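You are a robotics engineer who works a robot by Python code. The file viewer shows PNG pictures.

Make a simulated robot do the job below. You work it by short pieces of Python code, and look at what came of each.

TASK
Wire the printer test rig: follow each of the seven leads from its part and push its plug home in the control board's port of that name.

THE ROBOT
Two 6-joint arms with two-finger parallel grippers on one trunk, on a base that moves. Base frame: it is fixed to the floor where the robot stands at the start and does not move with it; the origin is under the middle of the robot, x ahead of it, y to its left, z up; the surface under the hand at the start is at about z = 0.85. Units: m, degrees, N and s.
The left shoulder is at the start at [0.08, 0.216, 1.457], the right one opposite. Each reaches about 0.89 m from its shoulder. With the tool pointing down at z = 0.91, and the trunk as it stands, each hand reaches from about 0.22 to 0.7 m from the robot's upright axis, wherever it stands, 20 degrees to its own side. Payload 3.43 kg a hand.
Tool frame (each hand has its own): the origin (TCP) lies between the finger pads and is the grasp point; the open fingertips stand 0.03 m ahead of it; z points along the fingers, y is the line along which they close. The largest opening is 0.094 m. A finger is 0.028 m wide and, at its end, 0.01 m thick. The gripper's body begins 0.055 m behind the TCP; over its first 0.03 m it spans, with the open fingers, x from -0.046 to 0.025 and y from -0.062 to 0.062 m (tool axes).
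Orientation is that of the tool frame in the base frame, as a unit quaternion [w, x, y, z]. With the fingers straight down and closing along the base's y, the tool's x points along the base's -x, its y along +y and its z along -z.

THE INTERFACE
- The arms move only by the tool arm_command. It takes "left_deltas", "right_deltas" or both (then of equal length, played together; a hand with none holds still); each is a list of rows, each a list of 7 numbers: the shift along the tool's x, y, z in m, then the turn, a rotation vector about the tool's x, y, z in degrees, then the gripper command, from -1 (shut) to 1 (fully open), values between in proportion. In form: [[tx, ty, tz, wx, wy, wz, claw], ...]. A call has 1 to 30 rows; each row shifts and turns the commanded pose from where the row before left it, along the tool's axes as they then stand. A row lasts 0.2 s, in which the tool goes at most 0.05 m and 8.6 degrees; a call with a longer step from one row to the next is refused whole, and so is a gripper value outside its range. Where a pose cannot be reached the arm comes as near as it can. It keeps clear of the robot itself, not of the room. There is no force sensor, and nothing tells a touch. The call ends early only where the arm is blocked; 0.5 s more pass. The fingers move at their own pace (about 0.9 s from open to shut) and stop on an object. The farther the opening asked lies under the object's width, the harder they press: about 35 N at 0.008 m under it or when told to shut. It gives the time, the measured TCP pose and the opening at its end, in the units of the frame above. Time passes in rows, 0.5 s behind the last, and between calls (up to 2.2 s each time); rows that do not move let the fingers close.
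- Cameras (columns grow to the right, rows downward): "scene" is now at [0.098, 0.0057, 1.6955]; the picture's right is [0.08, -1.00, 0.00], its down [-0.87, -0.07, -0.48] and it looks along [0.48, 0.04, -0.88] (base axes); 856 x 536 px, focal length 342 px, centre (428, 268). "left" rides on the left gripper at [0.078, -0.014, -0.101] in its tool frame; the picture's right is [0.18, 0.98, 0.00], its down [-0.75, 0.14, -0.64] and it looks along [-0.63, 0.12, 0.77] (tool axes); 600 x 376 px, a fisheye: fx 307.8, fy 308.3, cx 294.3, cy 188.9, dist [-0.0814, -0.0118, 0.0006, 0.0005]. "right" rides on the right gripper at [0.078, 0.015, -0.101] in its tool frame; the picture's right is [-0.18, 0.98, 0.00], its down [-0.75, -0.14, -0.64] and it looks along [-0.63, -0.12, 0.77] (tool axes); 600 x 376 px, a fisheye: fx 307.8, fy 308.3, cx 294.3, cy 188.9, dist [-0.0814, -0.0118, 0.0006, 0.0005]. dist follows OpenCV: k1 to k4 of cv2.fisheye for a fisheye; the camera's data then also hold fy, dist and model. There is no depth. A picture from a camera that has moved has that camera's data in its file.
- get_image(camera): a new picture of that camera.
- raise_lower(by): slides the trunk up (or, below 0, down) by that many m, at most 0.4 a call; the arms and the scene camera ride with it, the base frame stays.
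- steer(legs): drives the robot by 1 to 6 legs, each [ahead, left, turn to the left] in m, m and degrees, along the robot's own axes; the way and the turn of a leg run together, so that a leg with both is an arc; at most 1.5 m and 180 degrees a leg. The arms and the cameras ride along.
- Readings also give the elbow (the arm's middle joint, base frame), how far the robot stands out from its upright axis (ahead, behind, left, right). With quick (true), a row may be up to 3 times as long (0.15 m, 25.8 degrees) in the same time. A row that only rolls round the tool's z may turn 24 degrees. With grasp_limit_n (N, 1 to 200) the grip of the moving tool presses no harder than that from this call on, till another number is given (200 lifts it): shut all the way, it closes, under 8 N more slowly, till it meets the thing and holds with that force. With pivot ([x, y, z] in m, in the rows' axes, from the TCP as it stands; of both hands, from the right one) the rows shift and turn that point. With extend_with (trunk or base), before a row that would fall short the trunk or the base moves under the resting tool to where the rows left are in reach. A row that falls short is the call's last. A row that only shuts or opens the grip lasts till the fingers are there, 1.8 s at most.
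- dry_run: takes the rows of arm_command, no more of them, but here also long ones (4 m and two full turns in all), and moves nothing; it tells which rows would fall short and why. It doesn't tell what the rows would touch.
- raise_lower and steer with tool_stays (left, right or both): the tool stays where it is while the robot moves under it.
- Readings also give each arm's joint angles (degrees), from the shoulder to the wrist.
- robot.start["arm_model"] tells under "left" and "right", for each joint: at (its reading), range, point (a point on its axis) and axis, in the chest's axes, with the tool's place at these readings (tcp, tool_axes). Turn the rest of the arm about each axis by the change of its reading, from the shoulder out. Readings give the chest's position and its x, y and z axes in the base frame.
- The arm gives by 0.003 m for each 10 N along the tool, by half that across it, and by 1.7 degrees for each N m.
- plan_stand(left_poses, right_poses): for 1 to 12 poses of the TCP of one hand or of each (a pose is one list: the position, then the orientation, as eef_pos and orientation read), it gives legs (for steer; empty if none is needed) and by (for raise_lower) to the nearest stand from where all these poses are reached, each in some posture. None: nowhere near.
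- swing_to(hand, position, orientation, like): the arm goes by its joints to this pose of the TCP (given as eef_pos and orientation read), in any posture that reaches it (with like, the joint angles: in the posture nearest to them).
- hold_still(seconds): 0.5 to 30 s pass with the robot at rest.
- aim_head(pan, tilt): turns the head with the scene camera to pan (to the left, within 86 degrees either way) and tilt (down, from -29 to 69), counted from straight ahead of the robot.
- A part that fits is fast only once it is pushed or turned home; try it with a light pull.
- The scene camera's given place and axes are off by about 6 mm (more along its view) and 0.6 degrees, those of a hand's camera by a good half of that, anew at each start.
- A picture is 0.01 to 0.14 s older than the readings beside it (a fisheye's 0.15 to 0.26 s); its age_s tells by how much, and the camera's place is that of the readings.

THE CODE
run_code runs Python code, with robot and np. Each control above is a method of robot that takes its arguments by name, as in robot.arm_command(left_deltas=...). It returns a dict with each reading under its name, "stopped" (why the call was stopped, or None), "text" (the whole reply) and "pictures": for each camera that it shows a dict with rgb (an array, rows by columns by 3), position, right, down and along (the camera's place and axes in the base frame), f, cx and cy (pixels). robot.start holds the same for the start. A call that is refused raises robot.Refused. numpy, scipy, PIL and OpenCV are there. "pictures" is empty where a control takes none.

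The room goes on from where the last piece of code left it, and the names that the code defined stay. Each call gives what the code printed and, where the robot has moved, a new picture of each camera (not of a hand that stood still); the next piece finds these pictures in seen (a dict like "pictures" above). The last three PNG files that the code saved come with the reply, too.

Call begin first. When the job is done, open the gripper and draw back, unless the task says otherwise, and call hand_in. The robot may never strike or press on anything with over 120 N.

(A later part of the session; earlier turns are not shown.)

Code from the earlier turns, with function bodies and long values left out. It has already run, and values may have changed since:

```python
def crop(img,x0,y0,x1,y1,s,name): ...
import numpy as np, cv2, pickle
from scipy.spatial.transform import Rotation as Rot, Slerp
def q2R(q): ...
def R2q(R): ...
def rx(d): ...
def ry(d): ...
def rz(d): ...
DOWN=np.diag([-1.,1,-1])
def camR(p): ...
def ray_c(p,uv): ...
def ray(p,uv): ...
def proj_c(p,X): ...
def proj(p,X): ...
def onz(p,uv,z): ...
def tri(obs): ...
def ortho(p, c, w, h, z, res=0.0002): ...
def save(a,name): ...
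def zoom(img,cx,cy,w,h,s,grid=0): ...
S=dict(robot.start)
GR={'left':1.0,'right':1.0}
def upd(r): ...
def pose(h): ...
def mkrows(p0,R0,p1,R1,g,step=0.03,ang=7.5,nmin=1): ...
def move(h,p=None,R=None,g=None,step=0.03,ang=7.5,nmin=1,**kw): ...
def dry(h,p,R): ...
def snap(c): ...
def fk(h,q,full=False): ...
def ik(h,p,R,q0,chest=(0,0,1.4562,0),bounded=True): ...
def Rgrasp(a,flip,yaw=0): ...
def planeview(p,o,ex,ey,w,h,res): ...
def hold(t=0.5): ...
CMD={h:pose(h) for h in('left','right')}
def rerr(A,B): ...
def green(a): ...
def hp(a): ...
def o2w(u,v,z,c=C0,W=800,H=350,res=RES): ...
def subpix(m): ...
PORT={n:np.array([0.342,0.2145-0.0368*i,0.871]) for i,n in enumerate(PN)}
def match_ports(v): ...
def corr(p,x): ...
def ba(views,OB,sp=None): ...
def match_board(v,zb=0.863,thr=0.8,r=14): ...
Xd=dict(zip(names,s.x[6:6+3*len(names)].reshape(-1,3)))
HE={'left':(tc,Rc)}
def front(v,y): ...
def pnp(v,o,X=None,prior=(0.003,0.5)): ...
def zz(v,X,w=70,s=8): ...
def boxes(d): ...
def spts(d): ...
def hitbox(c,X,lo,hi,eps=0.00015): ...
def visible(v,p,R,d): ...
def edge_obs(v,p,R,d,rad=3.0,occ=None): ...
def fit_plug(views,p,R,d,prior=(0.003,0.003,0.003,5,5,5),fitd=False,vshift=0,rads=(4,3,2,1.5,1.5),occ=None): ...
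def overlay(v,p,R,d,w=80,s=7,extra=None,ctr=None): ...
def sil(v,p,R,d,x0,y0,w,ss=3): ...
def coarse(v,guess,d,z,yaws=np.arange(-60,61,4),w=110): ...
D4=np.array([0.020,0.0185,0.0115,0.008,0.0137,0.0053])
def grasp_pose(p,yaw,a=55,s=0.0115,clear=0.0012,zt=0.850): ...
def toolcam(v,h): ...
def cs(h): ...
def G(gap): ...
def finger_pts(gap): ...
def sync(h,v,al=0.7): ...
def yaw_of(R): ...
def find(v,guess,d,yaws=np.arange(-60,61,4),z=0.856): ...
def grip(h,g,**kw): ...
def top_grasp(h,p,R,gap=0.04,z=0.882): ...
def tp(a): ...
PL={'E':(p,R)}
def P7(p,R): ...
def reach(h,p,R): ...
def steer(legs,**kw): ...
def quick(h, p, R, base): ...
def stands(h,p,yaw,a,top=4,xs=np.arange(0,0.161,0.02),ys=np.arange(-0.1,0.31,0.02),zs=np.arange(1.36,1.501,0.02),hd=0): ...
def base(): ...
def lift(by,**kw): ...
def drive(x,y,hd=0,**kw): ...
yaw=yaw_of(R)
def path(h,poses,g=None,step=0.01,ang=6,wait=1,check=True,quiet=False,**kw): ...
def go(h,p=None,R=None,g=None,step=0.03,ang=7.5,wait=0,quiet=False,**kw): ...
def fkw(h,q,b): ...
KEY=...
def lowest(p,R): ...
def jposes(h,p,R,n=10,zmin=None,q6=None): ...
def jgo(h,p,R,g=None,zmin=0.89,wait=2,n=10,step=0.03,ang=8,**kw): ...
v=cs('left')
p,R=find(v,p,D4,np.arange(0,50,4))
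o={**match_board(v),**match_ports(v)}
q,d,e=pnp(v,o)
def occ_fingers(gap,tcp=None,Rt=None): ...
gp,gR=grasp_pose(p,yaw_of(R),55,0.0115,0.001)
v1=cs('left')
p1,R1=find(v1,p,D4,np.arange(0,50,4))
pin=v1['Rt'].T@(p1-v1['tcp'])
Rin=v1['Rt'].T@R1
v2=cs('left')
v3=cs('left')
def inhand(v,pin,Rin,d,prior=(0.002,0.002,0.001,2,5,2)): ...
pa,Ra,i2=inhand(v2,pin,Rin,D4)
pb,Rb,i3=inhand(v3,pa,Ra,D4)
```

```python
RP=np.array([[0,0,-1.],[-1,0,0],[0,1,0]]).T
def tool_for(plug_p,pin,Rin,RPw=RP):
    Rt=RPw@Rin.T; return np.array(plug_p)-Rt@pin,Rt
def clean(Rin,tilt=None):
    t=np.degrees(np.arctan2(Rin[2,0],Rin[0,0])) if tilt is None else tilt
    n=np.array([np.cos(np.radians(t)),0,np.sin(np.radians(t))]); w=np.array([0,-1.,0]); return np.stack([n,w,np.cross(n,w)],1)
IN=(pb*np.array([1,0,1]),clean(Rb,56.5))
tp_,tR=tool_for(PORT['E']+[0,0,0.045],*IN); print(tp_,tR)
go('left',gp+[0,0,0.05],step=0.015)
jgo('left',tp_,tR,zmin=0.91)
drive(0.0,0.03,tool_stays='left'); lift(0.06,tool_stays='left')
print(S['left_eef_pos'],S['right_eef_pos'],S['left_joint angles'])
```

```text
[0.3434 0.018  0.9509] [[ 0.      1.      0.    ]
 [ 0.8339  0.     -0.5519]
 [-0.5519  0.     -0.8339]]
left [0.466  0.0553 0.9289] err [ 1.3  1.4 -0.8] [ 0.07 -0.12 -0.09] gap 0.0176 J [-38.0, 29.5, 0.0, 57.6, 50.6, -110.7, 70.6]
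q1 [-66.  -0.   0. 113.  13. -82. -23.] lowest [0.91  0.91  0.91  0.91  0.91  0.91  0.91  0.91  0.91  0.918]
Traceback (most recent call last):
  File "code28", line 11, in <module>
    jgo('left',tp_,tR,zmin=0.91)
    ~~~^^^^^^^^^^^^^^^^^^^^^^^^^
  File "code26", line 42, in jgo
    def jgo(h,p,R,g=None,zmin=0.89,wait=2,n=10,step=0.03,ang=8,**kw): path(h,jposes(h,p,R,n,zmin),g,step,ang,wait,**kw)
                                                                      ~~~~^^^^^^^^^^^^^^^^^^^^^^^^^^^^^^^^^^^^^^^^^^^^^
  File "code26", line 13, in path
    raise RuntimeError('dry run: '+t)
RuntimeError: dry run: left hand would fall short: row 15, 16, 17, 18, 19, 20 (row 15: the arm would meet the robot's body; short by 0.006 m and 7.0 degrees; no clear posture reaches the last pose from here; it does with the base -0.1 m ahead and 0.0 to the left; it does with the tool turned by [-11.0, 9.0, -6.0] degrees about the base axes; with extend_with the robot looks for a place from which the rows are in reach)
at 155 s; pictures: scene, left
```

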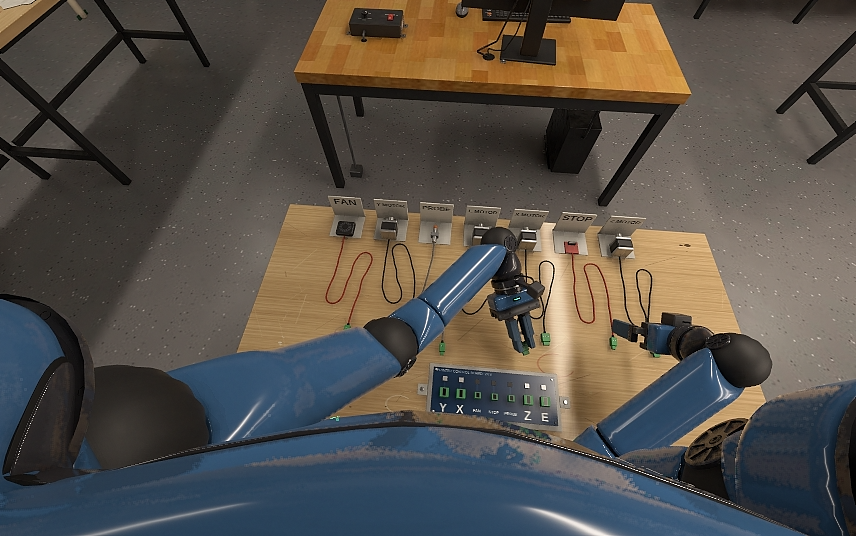

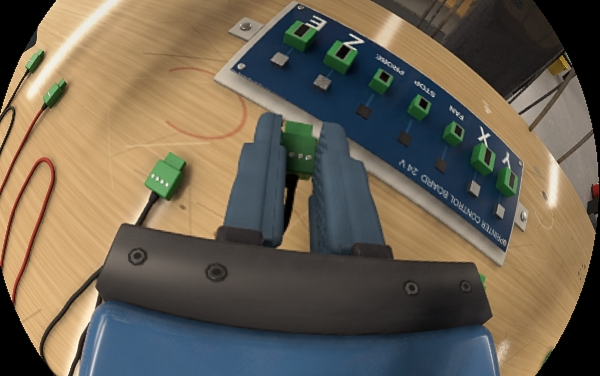

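```python
jgo('left',[0.44,0.04,0.945],rz(-20)@ry(-15)@DOWN,zmin=0.91)
lift(0.06,tool_stays='left')
drive(0.0,0.03,tool_stays='left')
print(S['left_eef_pos'],S['right_eef_pos'],S['left_joint angles'])
jgo('left',tp_,tR,zmin=0.91)
v=cs('left'); pc,Rc2,im=inhand(v,*IN,D4); save(im,'a.png')
```

```text
q1 [ -64.   14.    0.   99.  -11. -102.   41.] lowest [0.91  0.91  0.91  0.91  0.91  0.91  0.91  0.91  0.91  0.912]
Traceback (most recent call last):
  File "code29", line 2, in <module>
    jgo('left',[0.44,0.04,0.945],rz(-20)@ry(-15)@DOWN,zmin=0.91)
    ~~~^^^^^^^^^^^^^^^^^^^^^^^^^^^^^^^^^^^^^^^^^^^^^^^^^^^^^^^^^
  File "code26", line 42, in jgo
    def jgo(h,p,R,g=None,zmin=0.89,wait=2,n=10,step=0.03,ang=8,**kw): path(h,jposes(h,p,R,n,zmin),g,step,ang,wait,**kw)
                                                                      ~~~~^^^^^^^^^^^^^^^^^^^^^^^^^^^^^^^^^^^^^^^^^^^^^
  File "code26", line 13, in path
    raise RuntimeError('dry run: '+t)
RuntimeError: dry run: left hand would fall short: row 16, 17, 18 (row 16: the arm would meet the robot's body; short by 0.001 m and 4.0 degrees; no clear posture reaches the last pose from here; it does with the base -0.1 m ahead and 0.0 to the left; it does with the tool turned by [-27.0, 10.0, -8.0] degrees about the base axes; with extend_with the robot looks for a place from which the rows are in reach)
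at 155 s; pictures: scene
```

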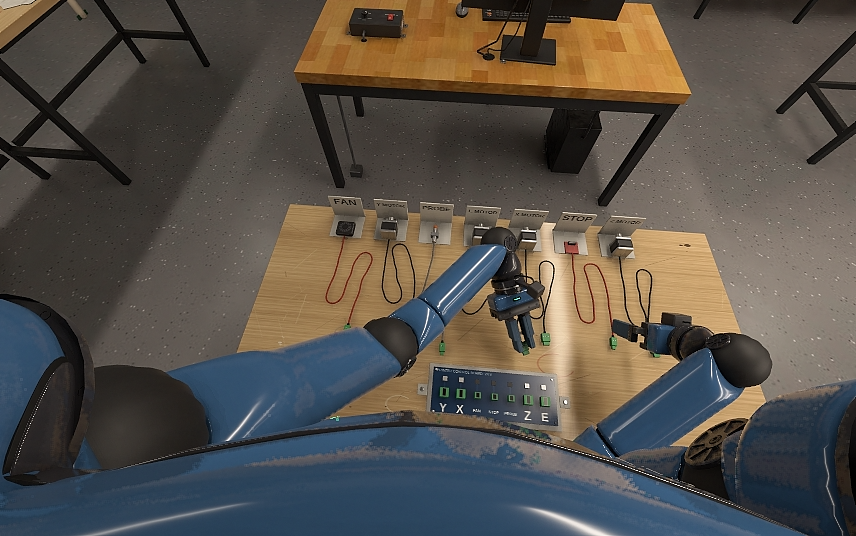

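```python
jgo('left',[0.46,0.09,0.945],rz(-75)@ry(-25)@DOWN,zmin=0.91)
lift(0.06,tool_stays='left')
drive(0.0,0.03,tool_stays='left')
print(S['left_eef_pos'],S['right_eef_pos'],S['left_joint angles'])
jgo('left',tp_,tR,zmin=0.91)
v=cs('left'); pc,Rc2,im=inhand(v,*IN,D4); save(im,'a.png')
```

```text
q1 [-49.   3.   0. 111.  11. -91. -24.] lowest [0.91  0.91  0.91  0.91  0.91  0.91  0.91  0.91  0.91  0.912]
left [0.4597 0.0924 0.9426] err [-0.3  2.4 -2.4] [ 0.13 -0.04 -0.25] gap 0.0176 J [-49.1, 2.6, 0.0, 111.0, 10.8, -90.9, -24.2]
chest [0.1223, 0.2272, 1.4536] None
base [0.0023, 0.0281, 0.2] [0.0019, 0.0276, 1.4546] [0.507, 0.4, 0.336, 0.483] None
[0.4625, 0.0864, 0.9431] [0.3602, -0.3902, 1.0397] [-11.9, 2.0, 0.0, 101.2, 22.2, -91.4, -60.8]
q1 [-24. -11.   0. 113.  31. -88. -64.] lowest [0.91  0.91  0.91  0.91  0.911 0.912 0.913 0.915 0.916 0.918]
left [0.3424 0.0177 0.9519] err [-1.  -0.3  1. ] [ 0.12 -0.11  0.2 ] gap 0.0176 J [-23.7, -11.2, 0.0, 113.3, 30.4, -87.7, -63.9]
in hand [-2.5 -0.4 36.4] nose dir [0.557 0.005 0.83 ] tilt 56.1 w [-0.002 -1.     0.008] (0.14, 38)
at 169 s; pictures: scene, right, left, a.png
```

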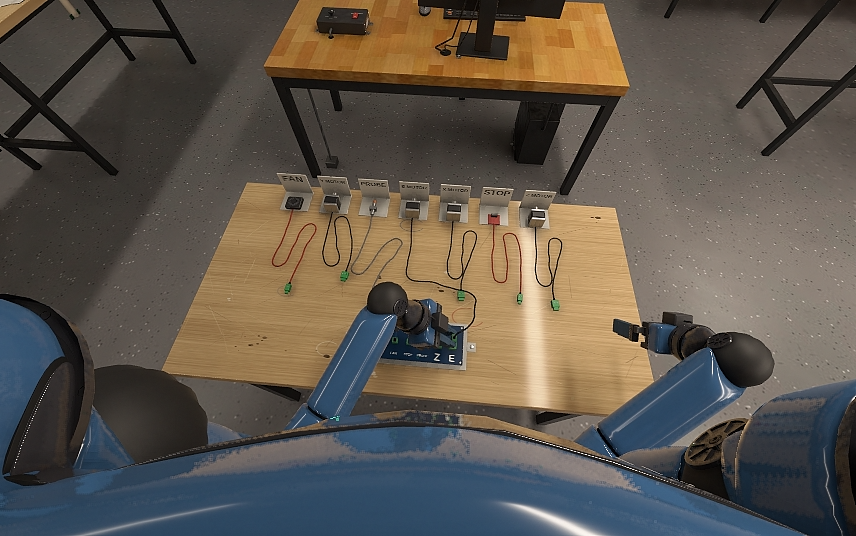

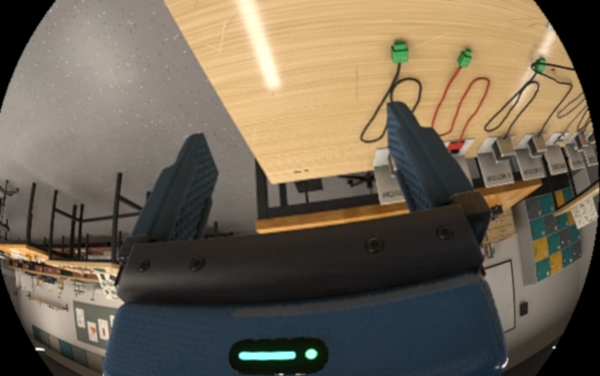

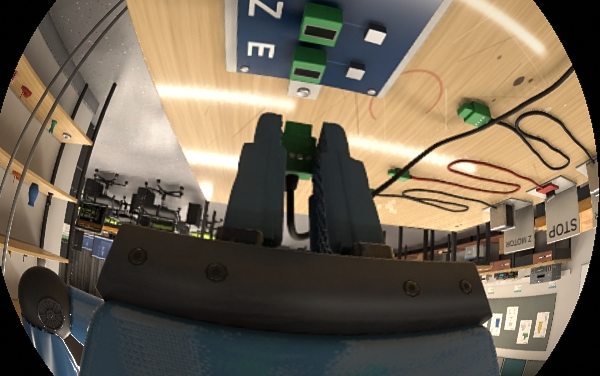

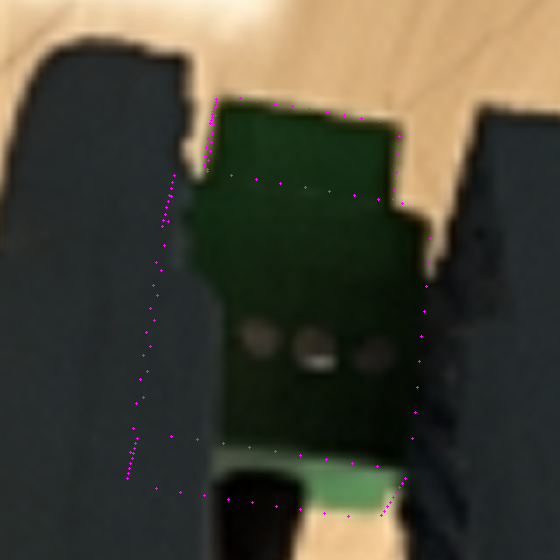

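```python
def obs_pose(port,hd=42,dist=0.085,z=0.925,tilt=27):
    return np.array([port[0]-dist*np.cos(np.radians(hd)),port[1]-dist*np.sin(np.radians(hd))-0.005,z]),rz(hd)@ry(-tilt)@DOWN
op,oR=obs_pose(PORT['E']); print(op, ik('right',op,oR,S['right_joint angles'],base()))
go('right',[0.30,-0.2,0.97],oR)
print(reach('right',op,oR))
go('right',op,oR,wait=2)
tp_,tR=tool_for(PORT['E']+[0,0,0.020],*IN)
go('left',tp_,tR,step=0.01,wait=2)
vl=cs('left'); vr=cs('right')
def refine(v,thr=0.75):
    o=match_board(v,thr=thr,r=10); o.update(match_ports(v))
    if not o: print('no board features'); return v
    for _ in range(2):
        q,d,e=pnp(v,o,prior=(0.0008,0.15)); o={k:u for k,u in o.items() if np.linalg.norm(proj(q,Xd[k])[0]-u)<0.9}
        if not o: print('no board features'); return v
    tc,Rc=HE[v['h']]; q['Rt']=camR(q)@Rc.T; q['tcp']=q['position']-q['Rt']@tc
    print(v['h'],list(o),'shift',((q['position']-v['position'])*1000).round(1),np.degrees(d[3:]).round(2),round(e,2)); return q
vl=refine(vl); vr=refine(vr)
def port_pts(n):
    a=0.0075 if n in 'XYZE' else 0.0045; b=0.0035; o=[]
    for t in np.linspace(-1,1,9): o+=[[a*t,b,0],[a*t,-b,0],[a,b*t,0],[-a,b*t,0]]
    return np.array(o)+PORT[n]
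pw=vl['tcp']+vl['Rt']@IN[0]; Rw=vl['Rt']@IN[1]; print((pw-PORT['E'])*1000)
save(np.hstack([overlay(x,pw,Rw,D4,100,7,port_pts('E'),PORT['E']+[0,0,0.012]) for x in(vl,vr)]),'a.png')
```

```text
[ 0.2802 -0.0657  0.925 ] (array([-24.3333, -35.0247,   0.    , 126.4355,   8.4813, -65.6965, -18.9449]), np.float64(7.56793208612963e-12))
Traceback (most recent call last):
  File "code31", line 5, in <module>
    go('right',[0.30,-0.2,0.97],oR)
    ~~^^^^^^^^^^^^^^^^^^^^^^^^^^^^^
  File "code26", line 20, in go
    path(h,[(CMD[h][0] if p is None else p,CMD[h][1] if R is None else R)],g,step,ang,wait,quiet=quiet,**kw)
    ~~~~^^^^^^^^^^^^^^^^^^^^^^^^^^^^^^^^^^^^^^^^^^^^^^^^^^^^^^^^^^^^^^^^^^^^^^^^^^^^^^^^^^^^^^^^^^^^^^^^^^^^
  File "code26", line 13, in path
    raise RuntimeError('dry run: '+t)
RuntimeError: dry run: right hand would fall short: row 2, 3, 4, 5, 6, 7, 8 (row 2: the arm would meet the robot's body; short by 0.021 m and 4.0 degrees; no clear posture reaches the last pose from here; it does with the base -0.071 m ahead and 0.071 to the left; it does with the tool turned by [-14.0, 2.0, -5.0] degrees about the base axes; with extend_with the robot looks for a place from which the rows are in reach)
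at 169 s; pictures: scene
```

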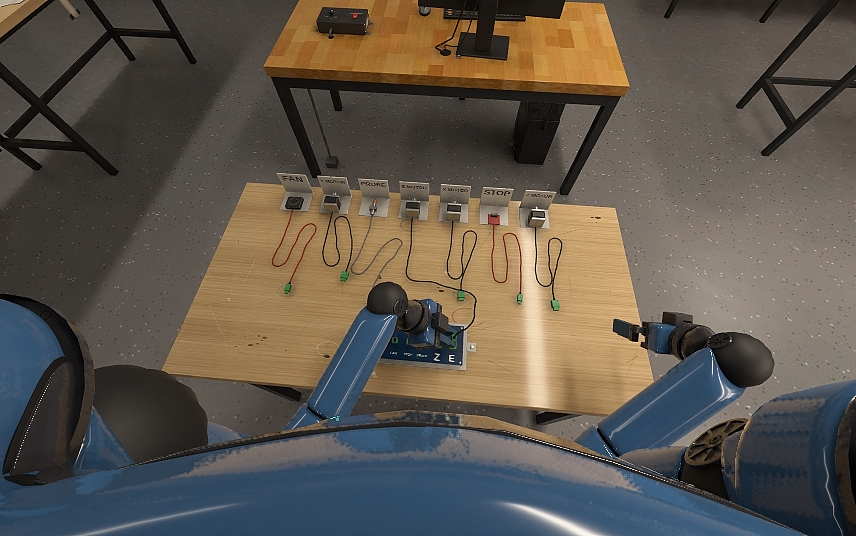

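```python
go('right',[0.40,-0.2,0.96],rz(40)@ry(-20)@DOWN)
for hd,dist,z,tilt in[(42,0.085,0.925,27),(55,0.085,0.925,25),(42,0.07,0.925,15),(55,0.08,0.92,15),(65,0.085,0.92,25),(30,0.07,0.925,15)]:
    print(hd,dist,z,tilt,reach('right',*obs_pose(PORT['E'],hd,dist,z,tilt))[:120])
```

```text
right [ 0.4001 -0.2003  0.9592] err [ 0.1 -0.3 -0.8] [-0.03 -0.12  0.13] gap 0.0943 J [13.0, -13.0, 0.0, 120.4, 15.8, -94.6, -49.6]
42 0.085 0.925 27 every row is in reach
55 0.085 0.925 25 every row is in reach
42 0.07 0.925 15 every row is in reach
55 0.08 0.92 15 every row is in reach
65 0.085 0.92 25 every row is in reach
30 0.07 0.925 15 every row is in reach
at 171 s; pictures: scene, right
```

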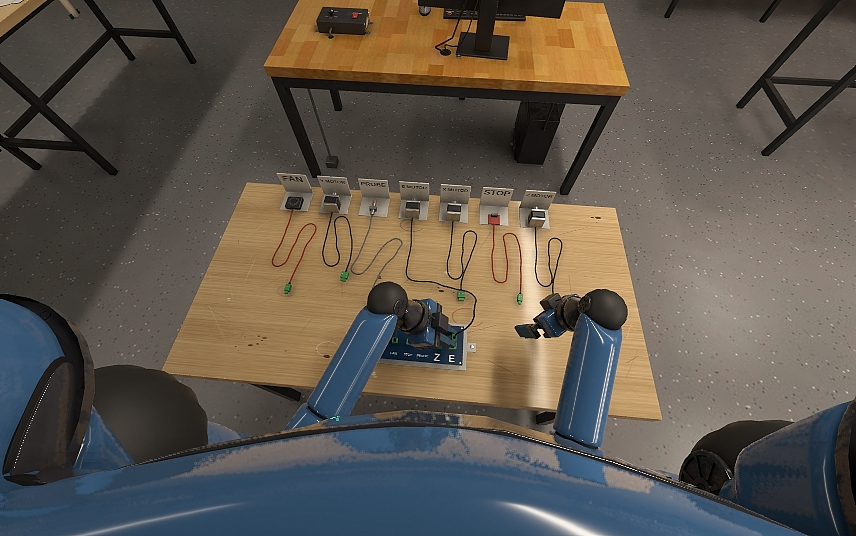

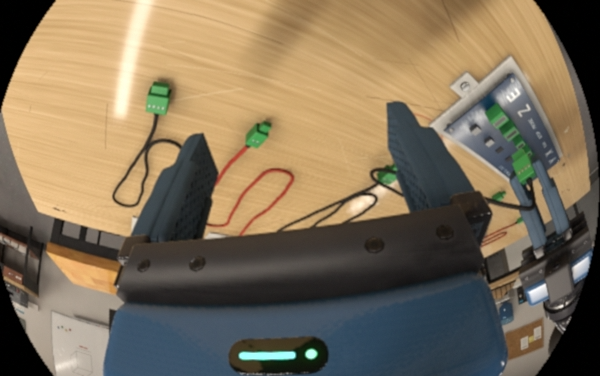

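```python
op,oR=obs_pose(PORT['E'],38)
go('right',op,oR,wait=2)
tp_,tR=tool_for(PORT['E']+[0,0,0.020],*IN)
go('left',tp_,tR,step=0.01,wait=2)
vl=cs('left'); vr=cs('right')
def refine(v,thr=0.75):
    o=match_board(v,thr=thr,r=10); o.update(match_ports(v))
    if not o: print('no board features'); return v
    for _ in range(2):
        q,d,e=pnp(v,o,prior=(0.0008,0.15)); o={k:u for k,u in o.items() if np.linalg.norm(proj(q,Xd[k])[0]-u)<0.9}
        if not o: print('no board features'); return v
    tc,Rc=HE[v['h']]; q['Rt']=camR(q)@Rc.T; q['tcp']=q['position']-q['Rt']@tc
    print(v['h'],list(o),'shift',((q['position']-v['position'])*1000).round(1),np.degrees(d[3:]).round(2),round(e,2)); return q
vl=refine(vl); vr=refine(vr)
def port_pts(n):
    a=0.0075 if n in ('X','Y','Z','E') else 0.0045; b=0.0035; o=[]
    for t in np.linspace(-1,1,9): o+=[[a*t,b,0],[a*t,-b,0],[a,b*t,0],[-a,b*t,0]]
    return np.array(o)+PORT[n]
pw=vl['tcp']+vl['Rt']@IN[0]; Rw=vl['Rt']@IN[1]; print((pw-PORT['E'])*1000)
save(np.hstack([overlay(x,pw,Rw,D4,100,7,port_pts('E'),PORT['E']+[0,0,0.012]) for x in(vl,vr)]),'a.png')
```

```text
right [ 0.277  -0.0614  0.9242] err [ 0.6 -0.2 -0.8] [0.05 0.09 0.2 ] gap 0.0943 J [-28.6, -35.2, 0.0, 126.7, 4.6, -64.8, -10.1]
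left [0.3425 0.0182 0.9254] err [-0.9  0.2 -0.5] [ 0.12 -0.11  0.2 ] gap 0.0176 J [-23.6, -11.3, 0.0, 109.0, 30.5, -84.0, -66.2]
left ['tZ', 'tE', 'pZ', 'pE'] shift [ 0.7 -0.4  0.8] [-0.03  0.09  0.01] 0.14
right ['tZ', 'tE'] shift [0.3 0.4 0.6] [-0.09  0.02  0.01] 0.08
[-0.7188  0.2724 20.5376]
at 174 s; pictures: scene, right, left, a.png
```

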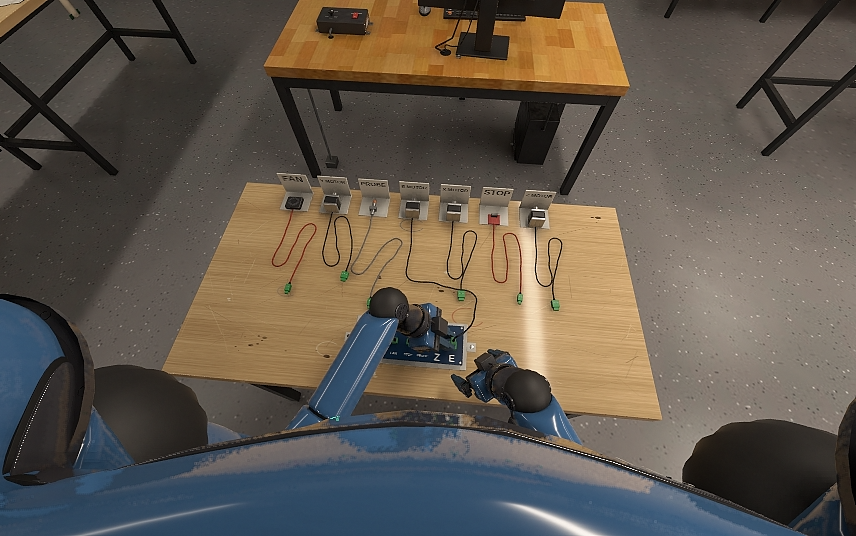

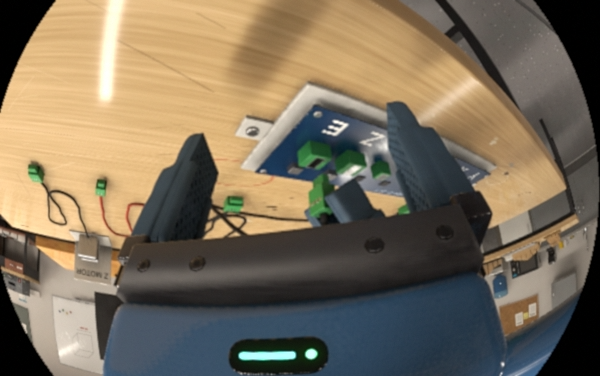

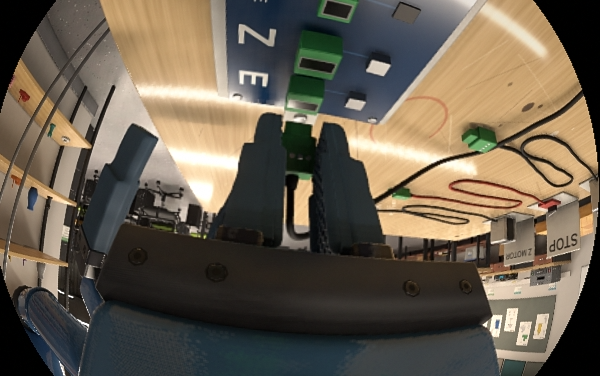

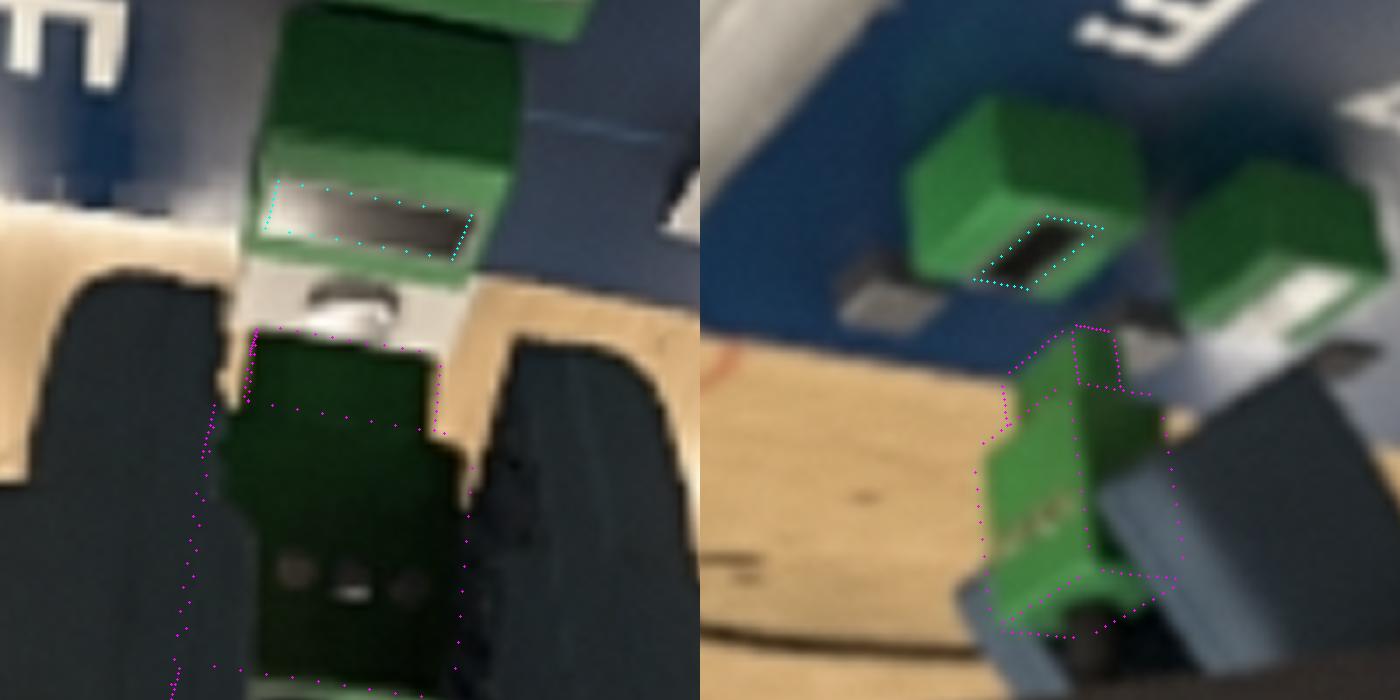

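```python
def measure(n,d,show=True,use_r=True,prior=(0.001,0.0005,0.0012,1,3,1)):
    global IN
    vl=refine(cs('left')); vs=[vl]+([refine(cs('right'))] if use_r else [])
    pw=vl['tcp']+vl['Rt']@IN[0]; Rw=vl['Rt']@IN[1]
    p,R,_,_,q=fit_plug(vs,pw,Rw,d,prior=prior,rads=(2.5,2,1.5,1.5),occ=occ_fingers(d[1],vl['tcp'],vl['Rt']))
    pin=vl['Rt'].T@(p-vl['tcp']); Rin=vl['Rt'].T@R
    print('shoulder-port',((p-PORT[n])*1000).round(1),'tip-port',((p+d[3]*R[:,0]-PORT[n])*1000).round(1),'rot',rerr(RP,R).round(1),q,'in hand',(pin*1000).round(1),round(np.degrees(np.arctan2(Rin[2,0],Rin[0,0])),1),'tcp-cmd',((vl['tcp']-CMD['left'][0])*1000).round(1))
    im=np.hstack([overlay(x,p,R,d,90,7,port_pts(n),PORT[n]+[0,0,0.008]) for x in vs])
    return p,R,pin,Rin,im,vl
def place(n,p,R,hgt,rot=1.0,**kw):
    # move the hand so that the plug (now at p,R) stands upright with its shoulder hgt over the port
    dR=Rot.from_rotvec(rot*np.radians(rerr(R,RP))).as_matrix(); c,Rc=CMD['left']
    tip=p+0.008*R[:,0]; tgt=PORT[n]+[0,0,hgt-0.008]
    go('left',tgt+dR@(c-tip),dR@Rc,**{'step':0.004,'wait':2,**kw})
p,R,pin,Rin,im1,vl=measure('E',D4); IN=(pin,Rin)
place('E',p,R,0.0105)
p,R,pin,Rin,im2,vl=measure('E',D4)
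save(np.vstack([im1,im2]),'a.png')
```

```text
left ['tZ', 'tE', 'pZ', 'pE'] shift [ 0.7 -0.4  0.8] [-0.03  0.1   0.01] 0.14
right ['tZ', 'tE'] shift [0.3 0.4 0.6] [-0.09  0.02  0.01] 0.08
shoulder-port [-1.1  0.9 21. ] tip-port [-1.2  0.9 13. ] rot [0.1 0.5 0.6] (0.19, 108) in hand [-2.  -0.4 35.4] 56.5 tcp-cmd [-0.8  0.2  0.6]
left [0.3439 0.017  0.9148] err [-0.6 -0.1 -0.6] [0.21 0.01 0.11] gap 0.0176 J [-23.9, -11.0, 0.0, 106.8, 30.5, -82.1, -67.7]
left ['tZ', 'tE', 'pPROBE', 'pZ'] shift [ 0.3 -1.2  0.6] [-0.02  0.02  0.06] 0.09
right ['tZ', 'tE'] shift [0.3 0.4 0.6] [-0.08  0.02  0.01] 0.09
shoulder-port [ 0.2 -0.6  9.1] tip-port [ 0.2 -0.4  1.1] rot [ 1.1 -0.3  0.2] (0.32, 90) in hand [-1.8 -0.4 35.5] 55.5 tcp-cmd [-0.6 -0.5 -0.6]
at 176 s; pictures: scene, left, a.png
```

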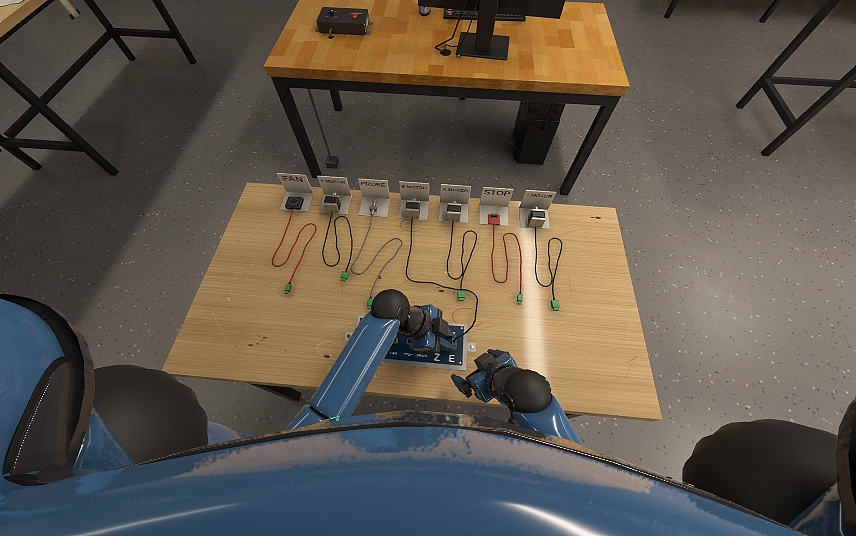

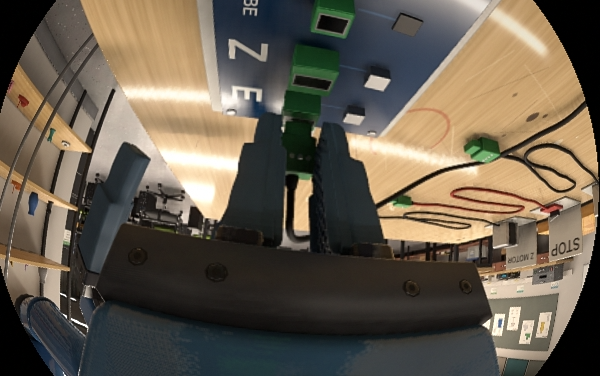

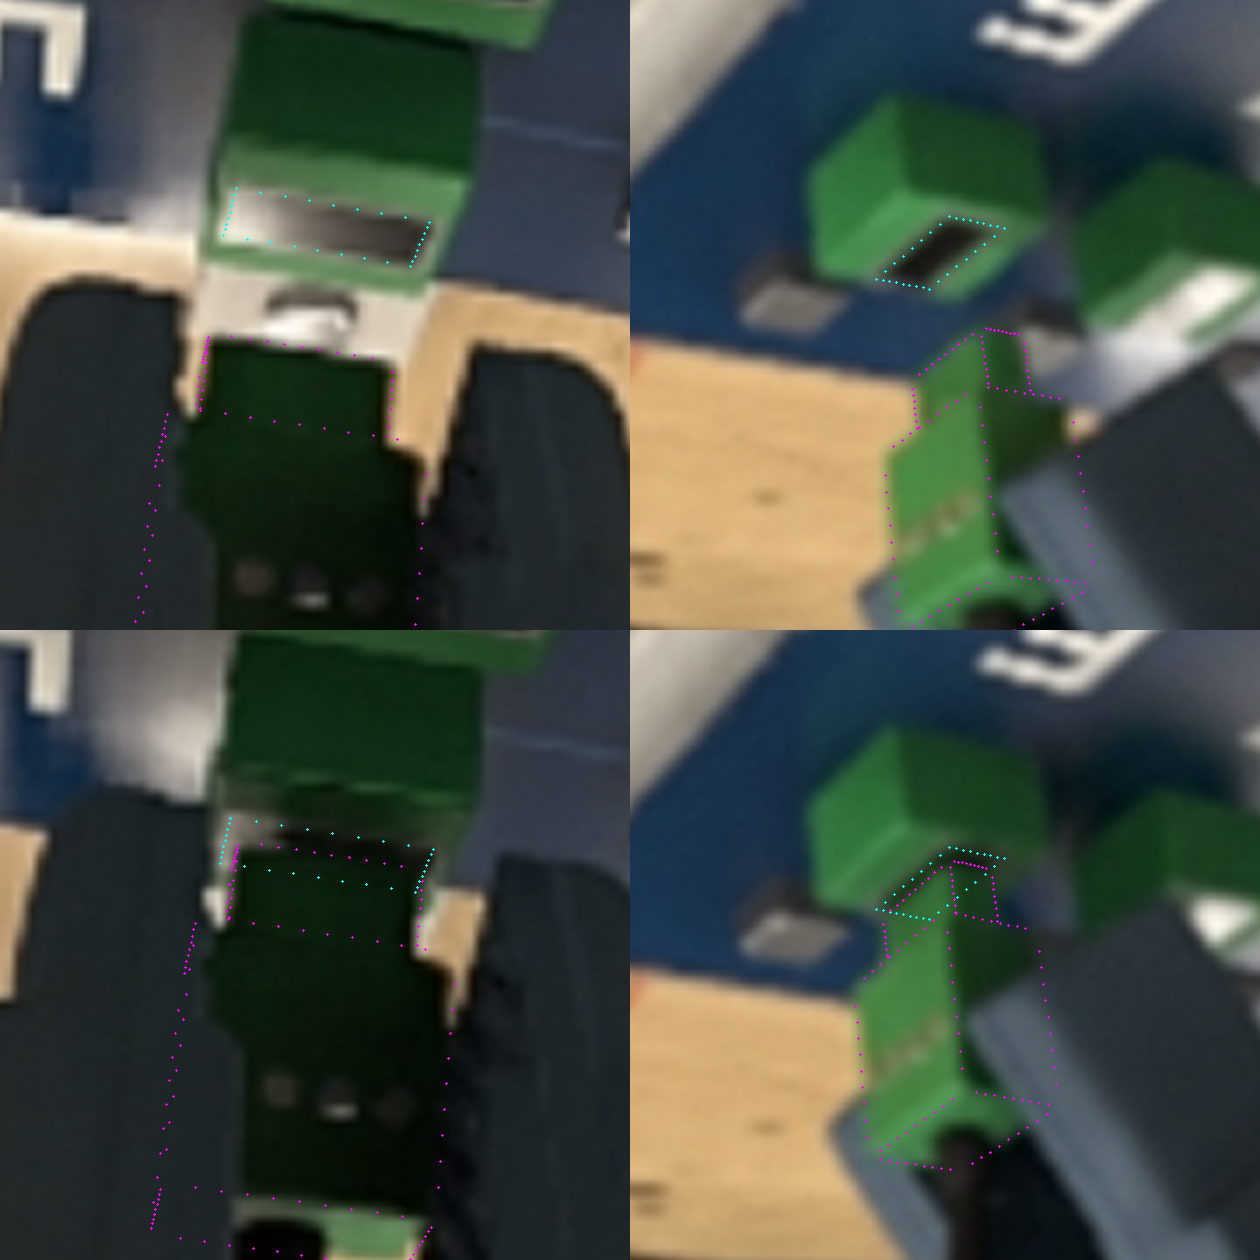

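```python
def nudge(dv,step=0.002,wait=1): go('left',CMD['left'][0]+np.array(dv),step=step,wait=wait,quiet=True)
def watch(n,d,use_r=True):
    vl=refine(cs('left')); vs=[vl]+([refine(cs('right'))] if use_r else [])
    pw=vl['tcp']+vl['Rt']@IN[0]; Rw=vl['Rt']@IN[1]
    print('>> shoulder-port',((pw-PORT[n])*1000).round(1),'tcp-cmd',((vl['tcp']-CMD['left'][0])*1000).round(1),rerr(CMD['left'][1],vl['Rt']).round(1),'gap',vl['gap'])
    return np.vstack([overlay(x,pw,Rw,d,80,6,port_pts(n),PORT[n]+[0,0,0.006]) for x in vs])
nudge([-0.0001,0.0003,-0.0045]); i1=watch('E',D4)
nudge([0,0,-0.0035]); i2=watch('E',D4)
save(np.hstack([i1,i2]),'a.png')
```

```text
left ['tZ', 'tE', 'pPROBE', 'pZ'] shift [ 0.8 -0.5  0.8] [ 0.01 -0.    0.1 ] 0.15
right ['tZ', 'tE'] shift [0.4 0.4 0.6] [-0.09  0.01  0.01] 0.13
>> shoulder-port [ 0.3 -0.8  6.7] tcp-cmd [-0.4 -0.8  1.2] [-0.1 -0.2  0. ] gap 0.0176
left ['tZ', 'tE', 'pPROBE', 'pZ'] shift [ 0.3 -0.2  0.8] [ 0.02 -0.    0.08] 0.15
right ['tZ', 'tE'] shift [0.5 0.3 0.7] [-0.1   0.    0.01] 0.11
>> shoulder-port [ 0.2 -0.6  5.2] tcp-cmd [-0.6 -0.5  3.1] [-0.3 -0.3  0.1] gap 0.0176
at 177 s; pictures: scene, left, a.png
```

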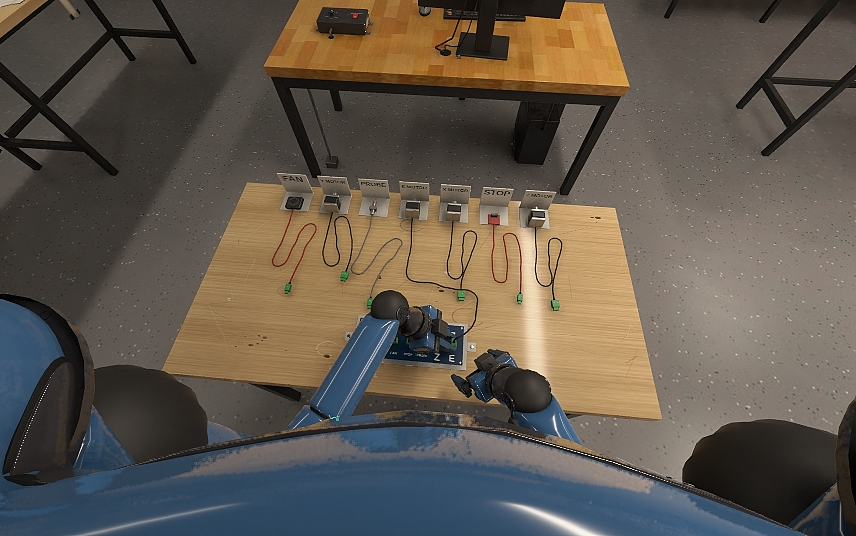

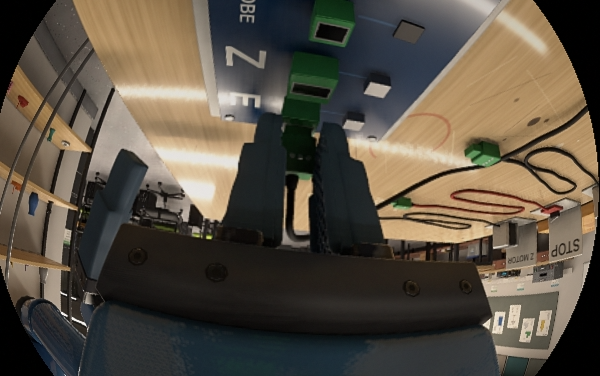

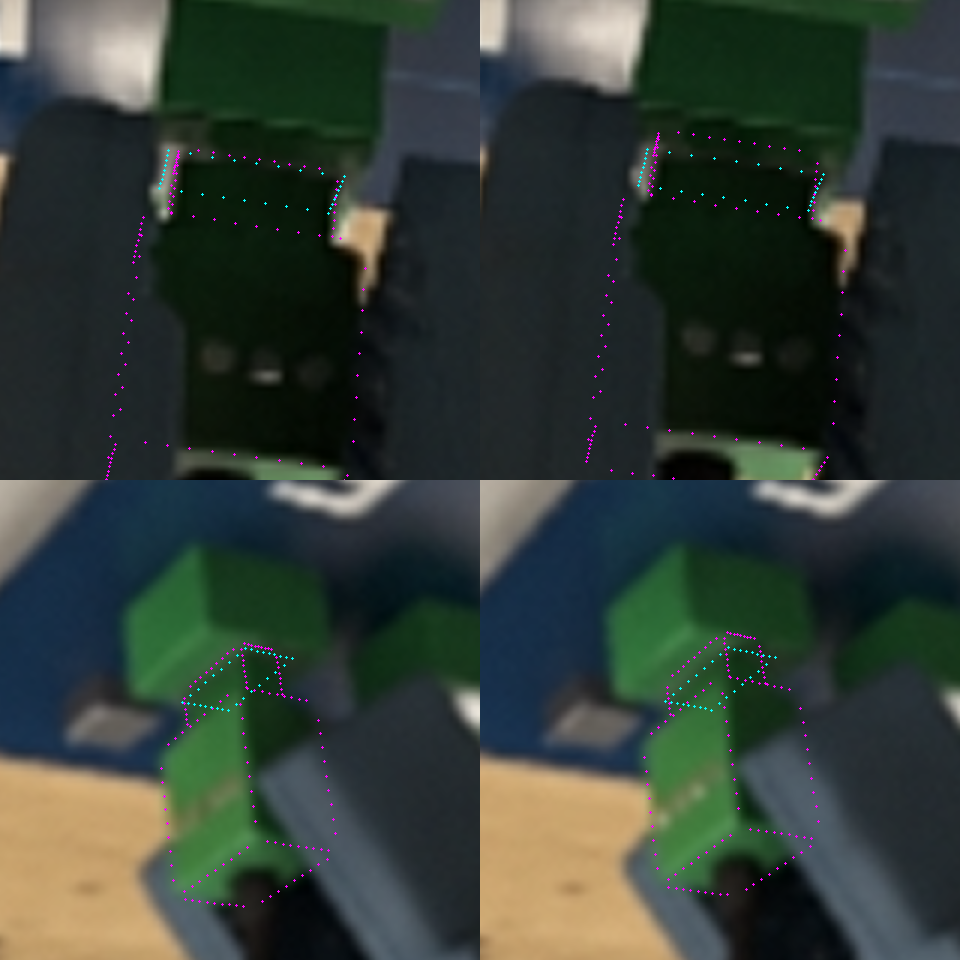

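```python
nudge([0,0.0002,-0.003]); i1=watch('E',D4)
nudge([0,0,-0.003]); i2=watch('E',D4)
save(np.hstack([i1,i2]),'a.png')
```

```text
left ['tZ', 'tE', 'pPROBE'] shift [ 0.1  0.1 -0.9] [ 0.1  -0.01  0.03] 0.13
right ['tZ', 'tE'] shift [ 0.9 -0.1  0.6] [-0.11 -0.09 -0.01] 0.14
>> shoulder-port [ 0.4 -0.4  4.2] tcp-cmd [-0.4 -0.4  5.1] [-0.5 -0.2  0.1] gap 0.0176
left ['pPROBE', 'pZ'] shift [ 0.4 -0.9  2. ] [-0.14  0.09 -0.02] 0.19
right ['tZ', 'tE'] shift [ 0.8 -0.   0.7] [-0.11 -0.07 -0.01] 0.13
>> shoulder-port [ 0.6 -0.5  1.9] tcp-cmd [-0.1 -0.4  5.7] [-0.7 -0.   0.2] gap 0.0176
at 179 s; pictures: scene, left, a.png
```

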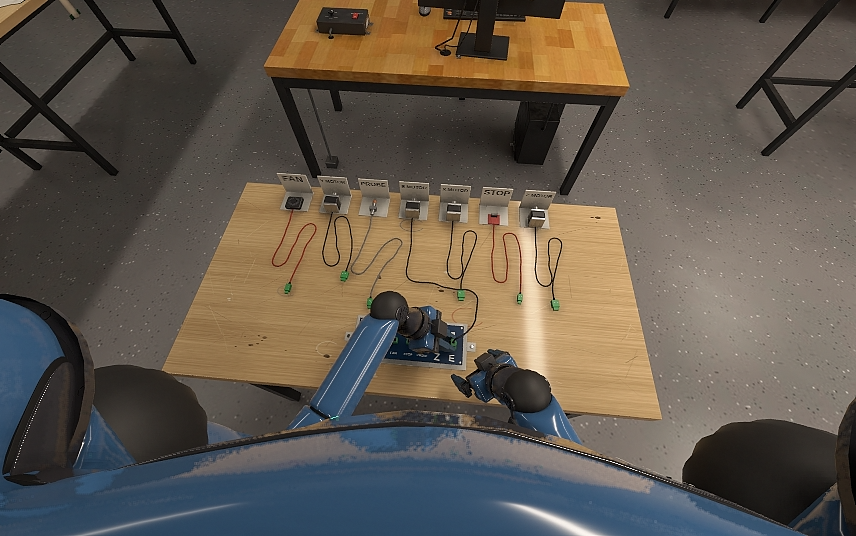

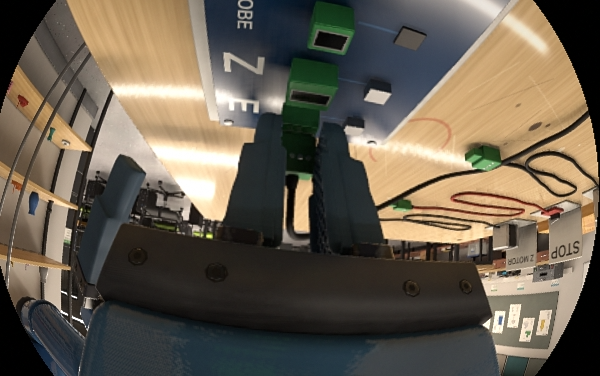

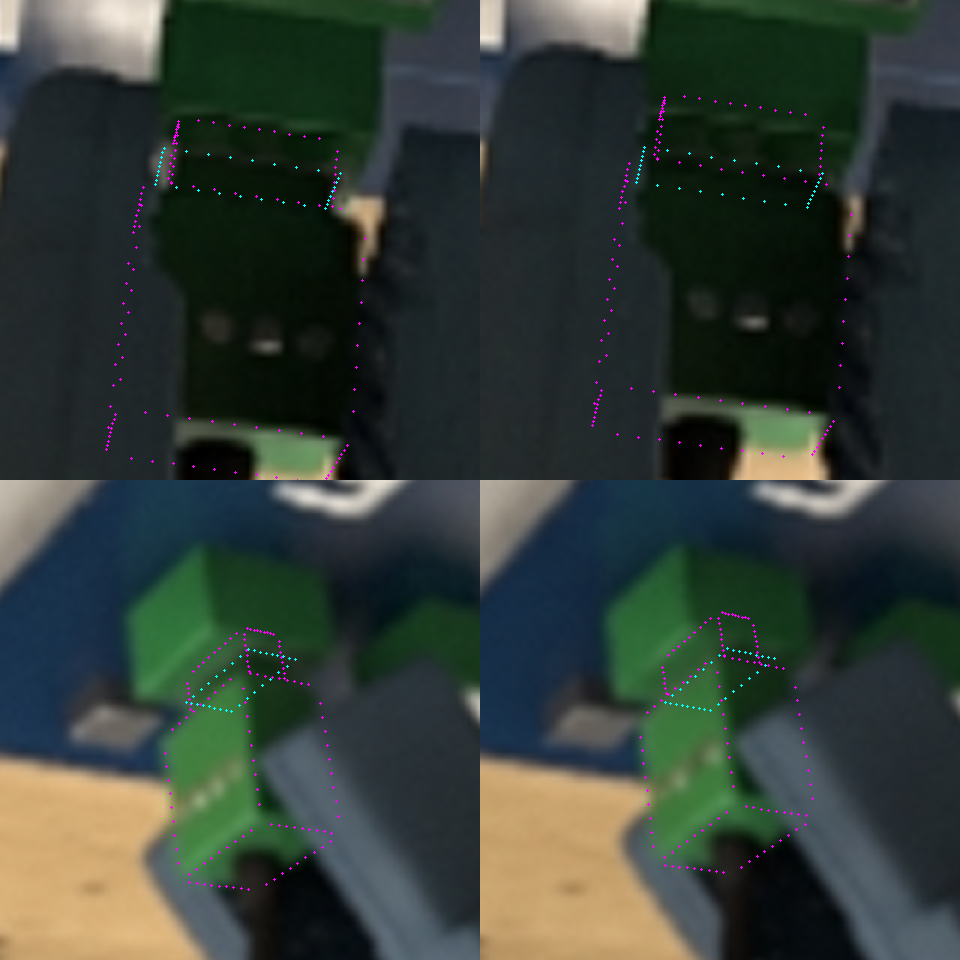

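```python
nudge([0,0,-0.003]); i1=watch('E',D4)
nudge([0,0,-0.002]); i2=watch('E',D4)
save(np.hstack([i1,i2]),'a.png')
```

```text
left ['tZ', 'tE', 'pPROBE', 'pZ'] shift [ 0.6 -0.2  0.8] [0.08 0.03 0.09] 0.32
right ['tZ', 'tE'] shift [ 0.2 -0.   0.3] [-0.04 -0.01 -0.01] 0.07
>> shoulder-port [ 0.6 -0.1 -0.2] tcp-cmd [-0.1 -0.   6.6] [-0.7 -0.2  0.1] gap 0.0176
left ['tZ', 'tE', 'pPROBE', 'pZ'] shift [-0.1 -0.5  0.8] [0.08 0.03 0.07] 0.35
right ['tZ', 'tE'] shift [0.2 0.3 0.3] [-0.04  0.02 -0.01] 0.1
>> shoulder-port [ 0.6 -0.3 -0.3] tcp-cmd [-0.2  0.   8.4] [-1.  -0.3  0.1] gap 0.0176
at 180 s; pictures: scene, a.png
```

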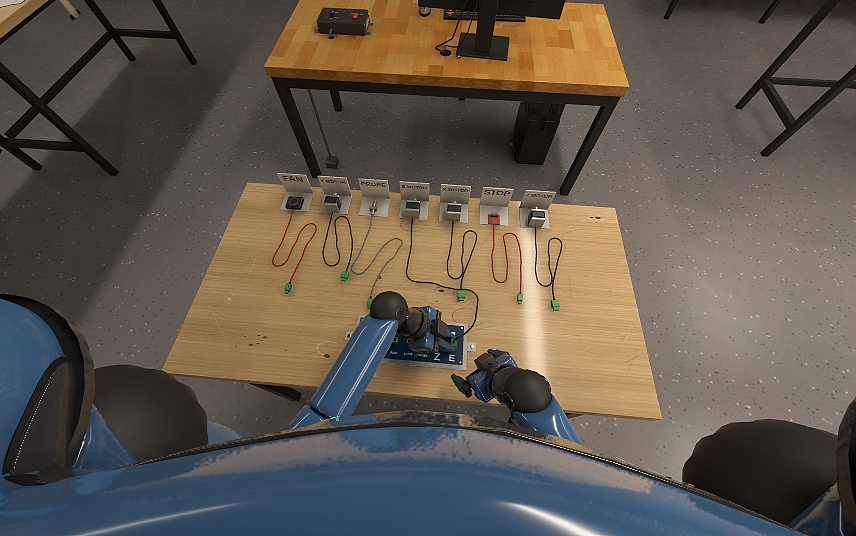

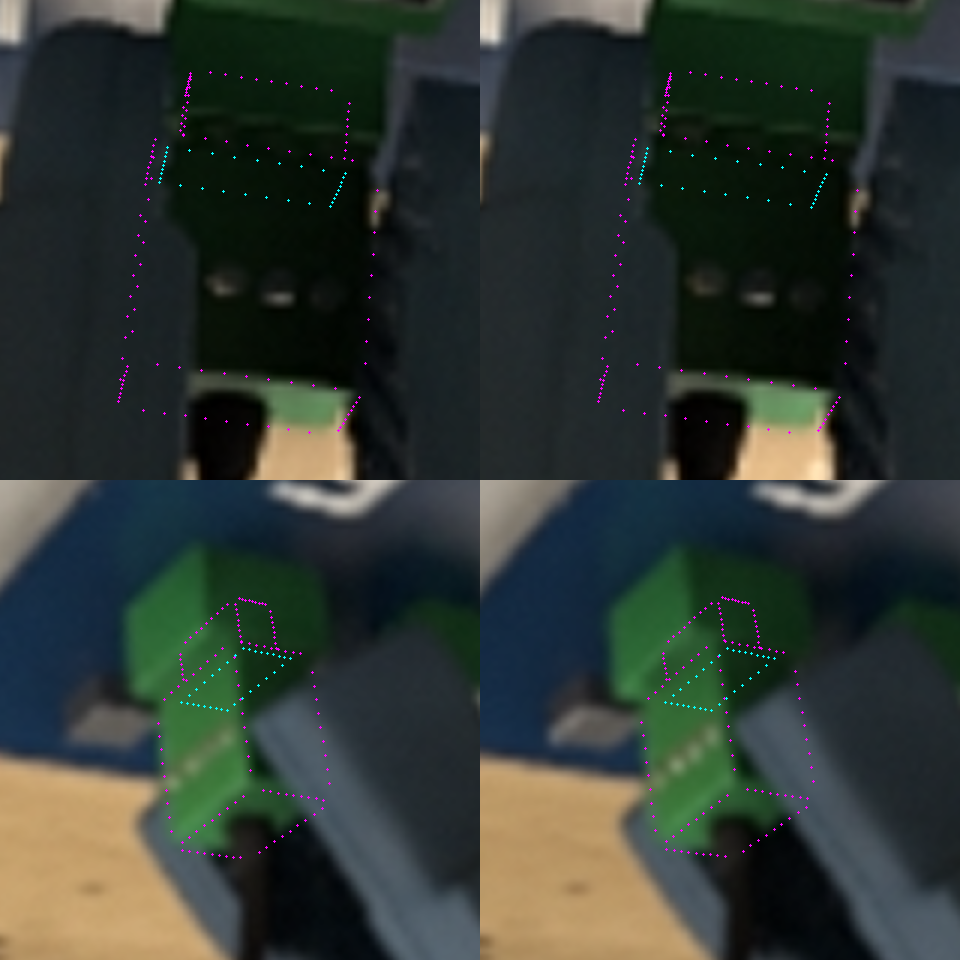

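```python
nudge([0,0,-0.0015]); i1=watch('E',D4)
nudge([0,0,0.0102],step=0.003); i2=watch('E',D4)
nudge([0,0,0.0015]); i3=watch('E',D4)
nudge([0,0,-0.002])
save(np.hstack([i1,i2,i3]),'a.png')
```

```text
left ['tZ', 'tE', 'pPROBE', 'pZ'] shift [-0.  -0.2  0.8] [0.05 0.03 0.05] 0.31
right ['tZ', 'tE'] shift [0.2 0.1 0. ] [-0.01 -0.02 -0.01] 0.11
>> shoulder-port [ 0.6  0.  -0.3] tcp-cmd [-0.2  0.3  9.9] [-1.1 -0.3  0.1] gap 0.0176
left ['tZ', 'tE', 'pPROBE', 'pZ'] shift [ 0.5 -0.3  0.6] [-0.04  0.11  0.01] 0.27
right ['tZ', 'tE'] shift [-0.1  0.3 -0.1] [ 0.02  0.03 -0.  ] 0.09
>> shoulder-port [ 0.7 -0.1 -0.4] tcp-cmd [-0.  -0.3 -0.1] [0.  0.1 0.2] gap 0.0176
left ['tZ', 'tE', 'pPROBE', 'pZ'] shift [ 0.6 -0.5  0.9] [0.02 0.06 0.09] 0.24
right ['tZ', 'tE'] shift [-0.1  0.4 -0. ] [ 0.01  0.04 -0.  ] 0.11
>> shoulder-port [ 0.6 -0.2 -0.2] tcp-cmd [-0.1 -0.5 -1.3] [0.2 0.  0.2] gap 0.0176
at 183 s; pictures: scene, a.png
```

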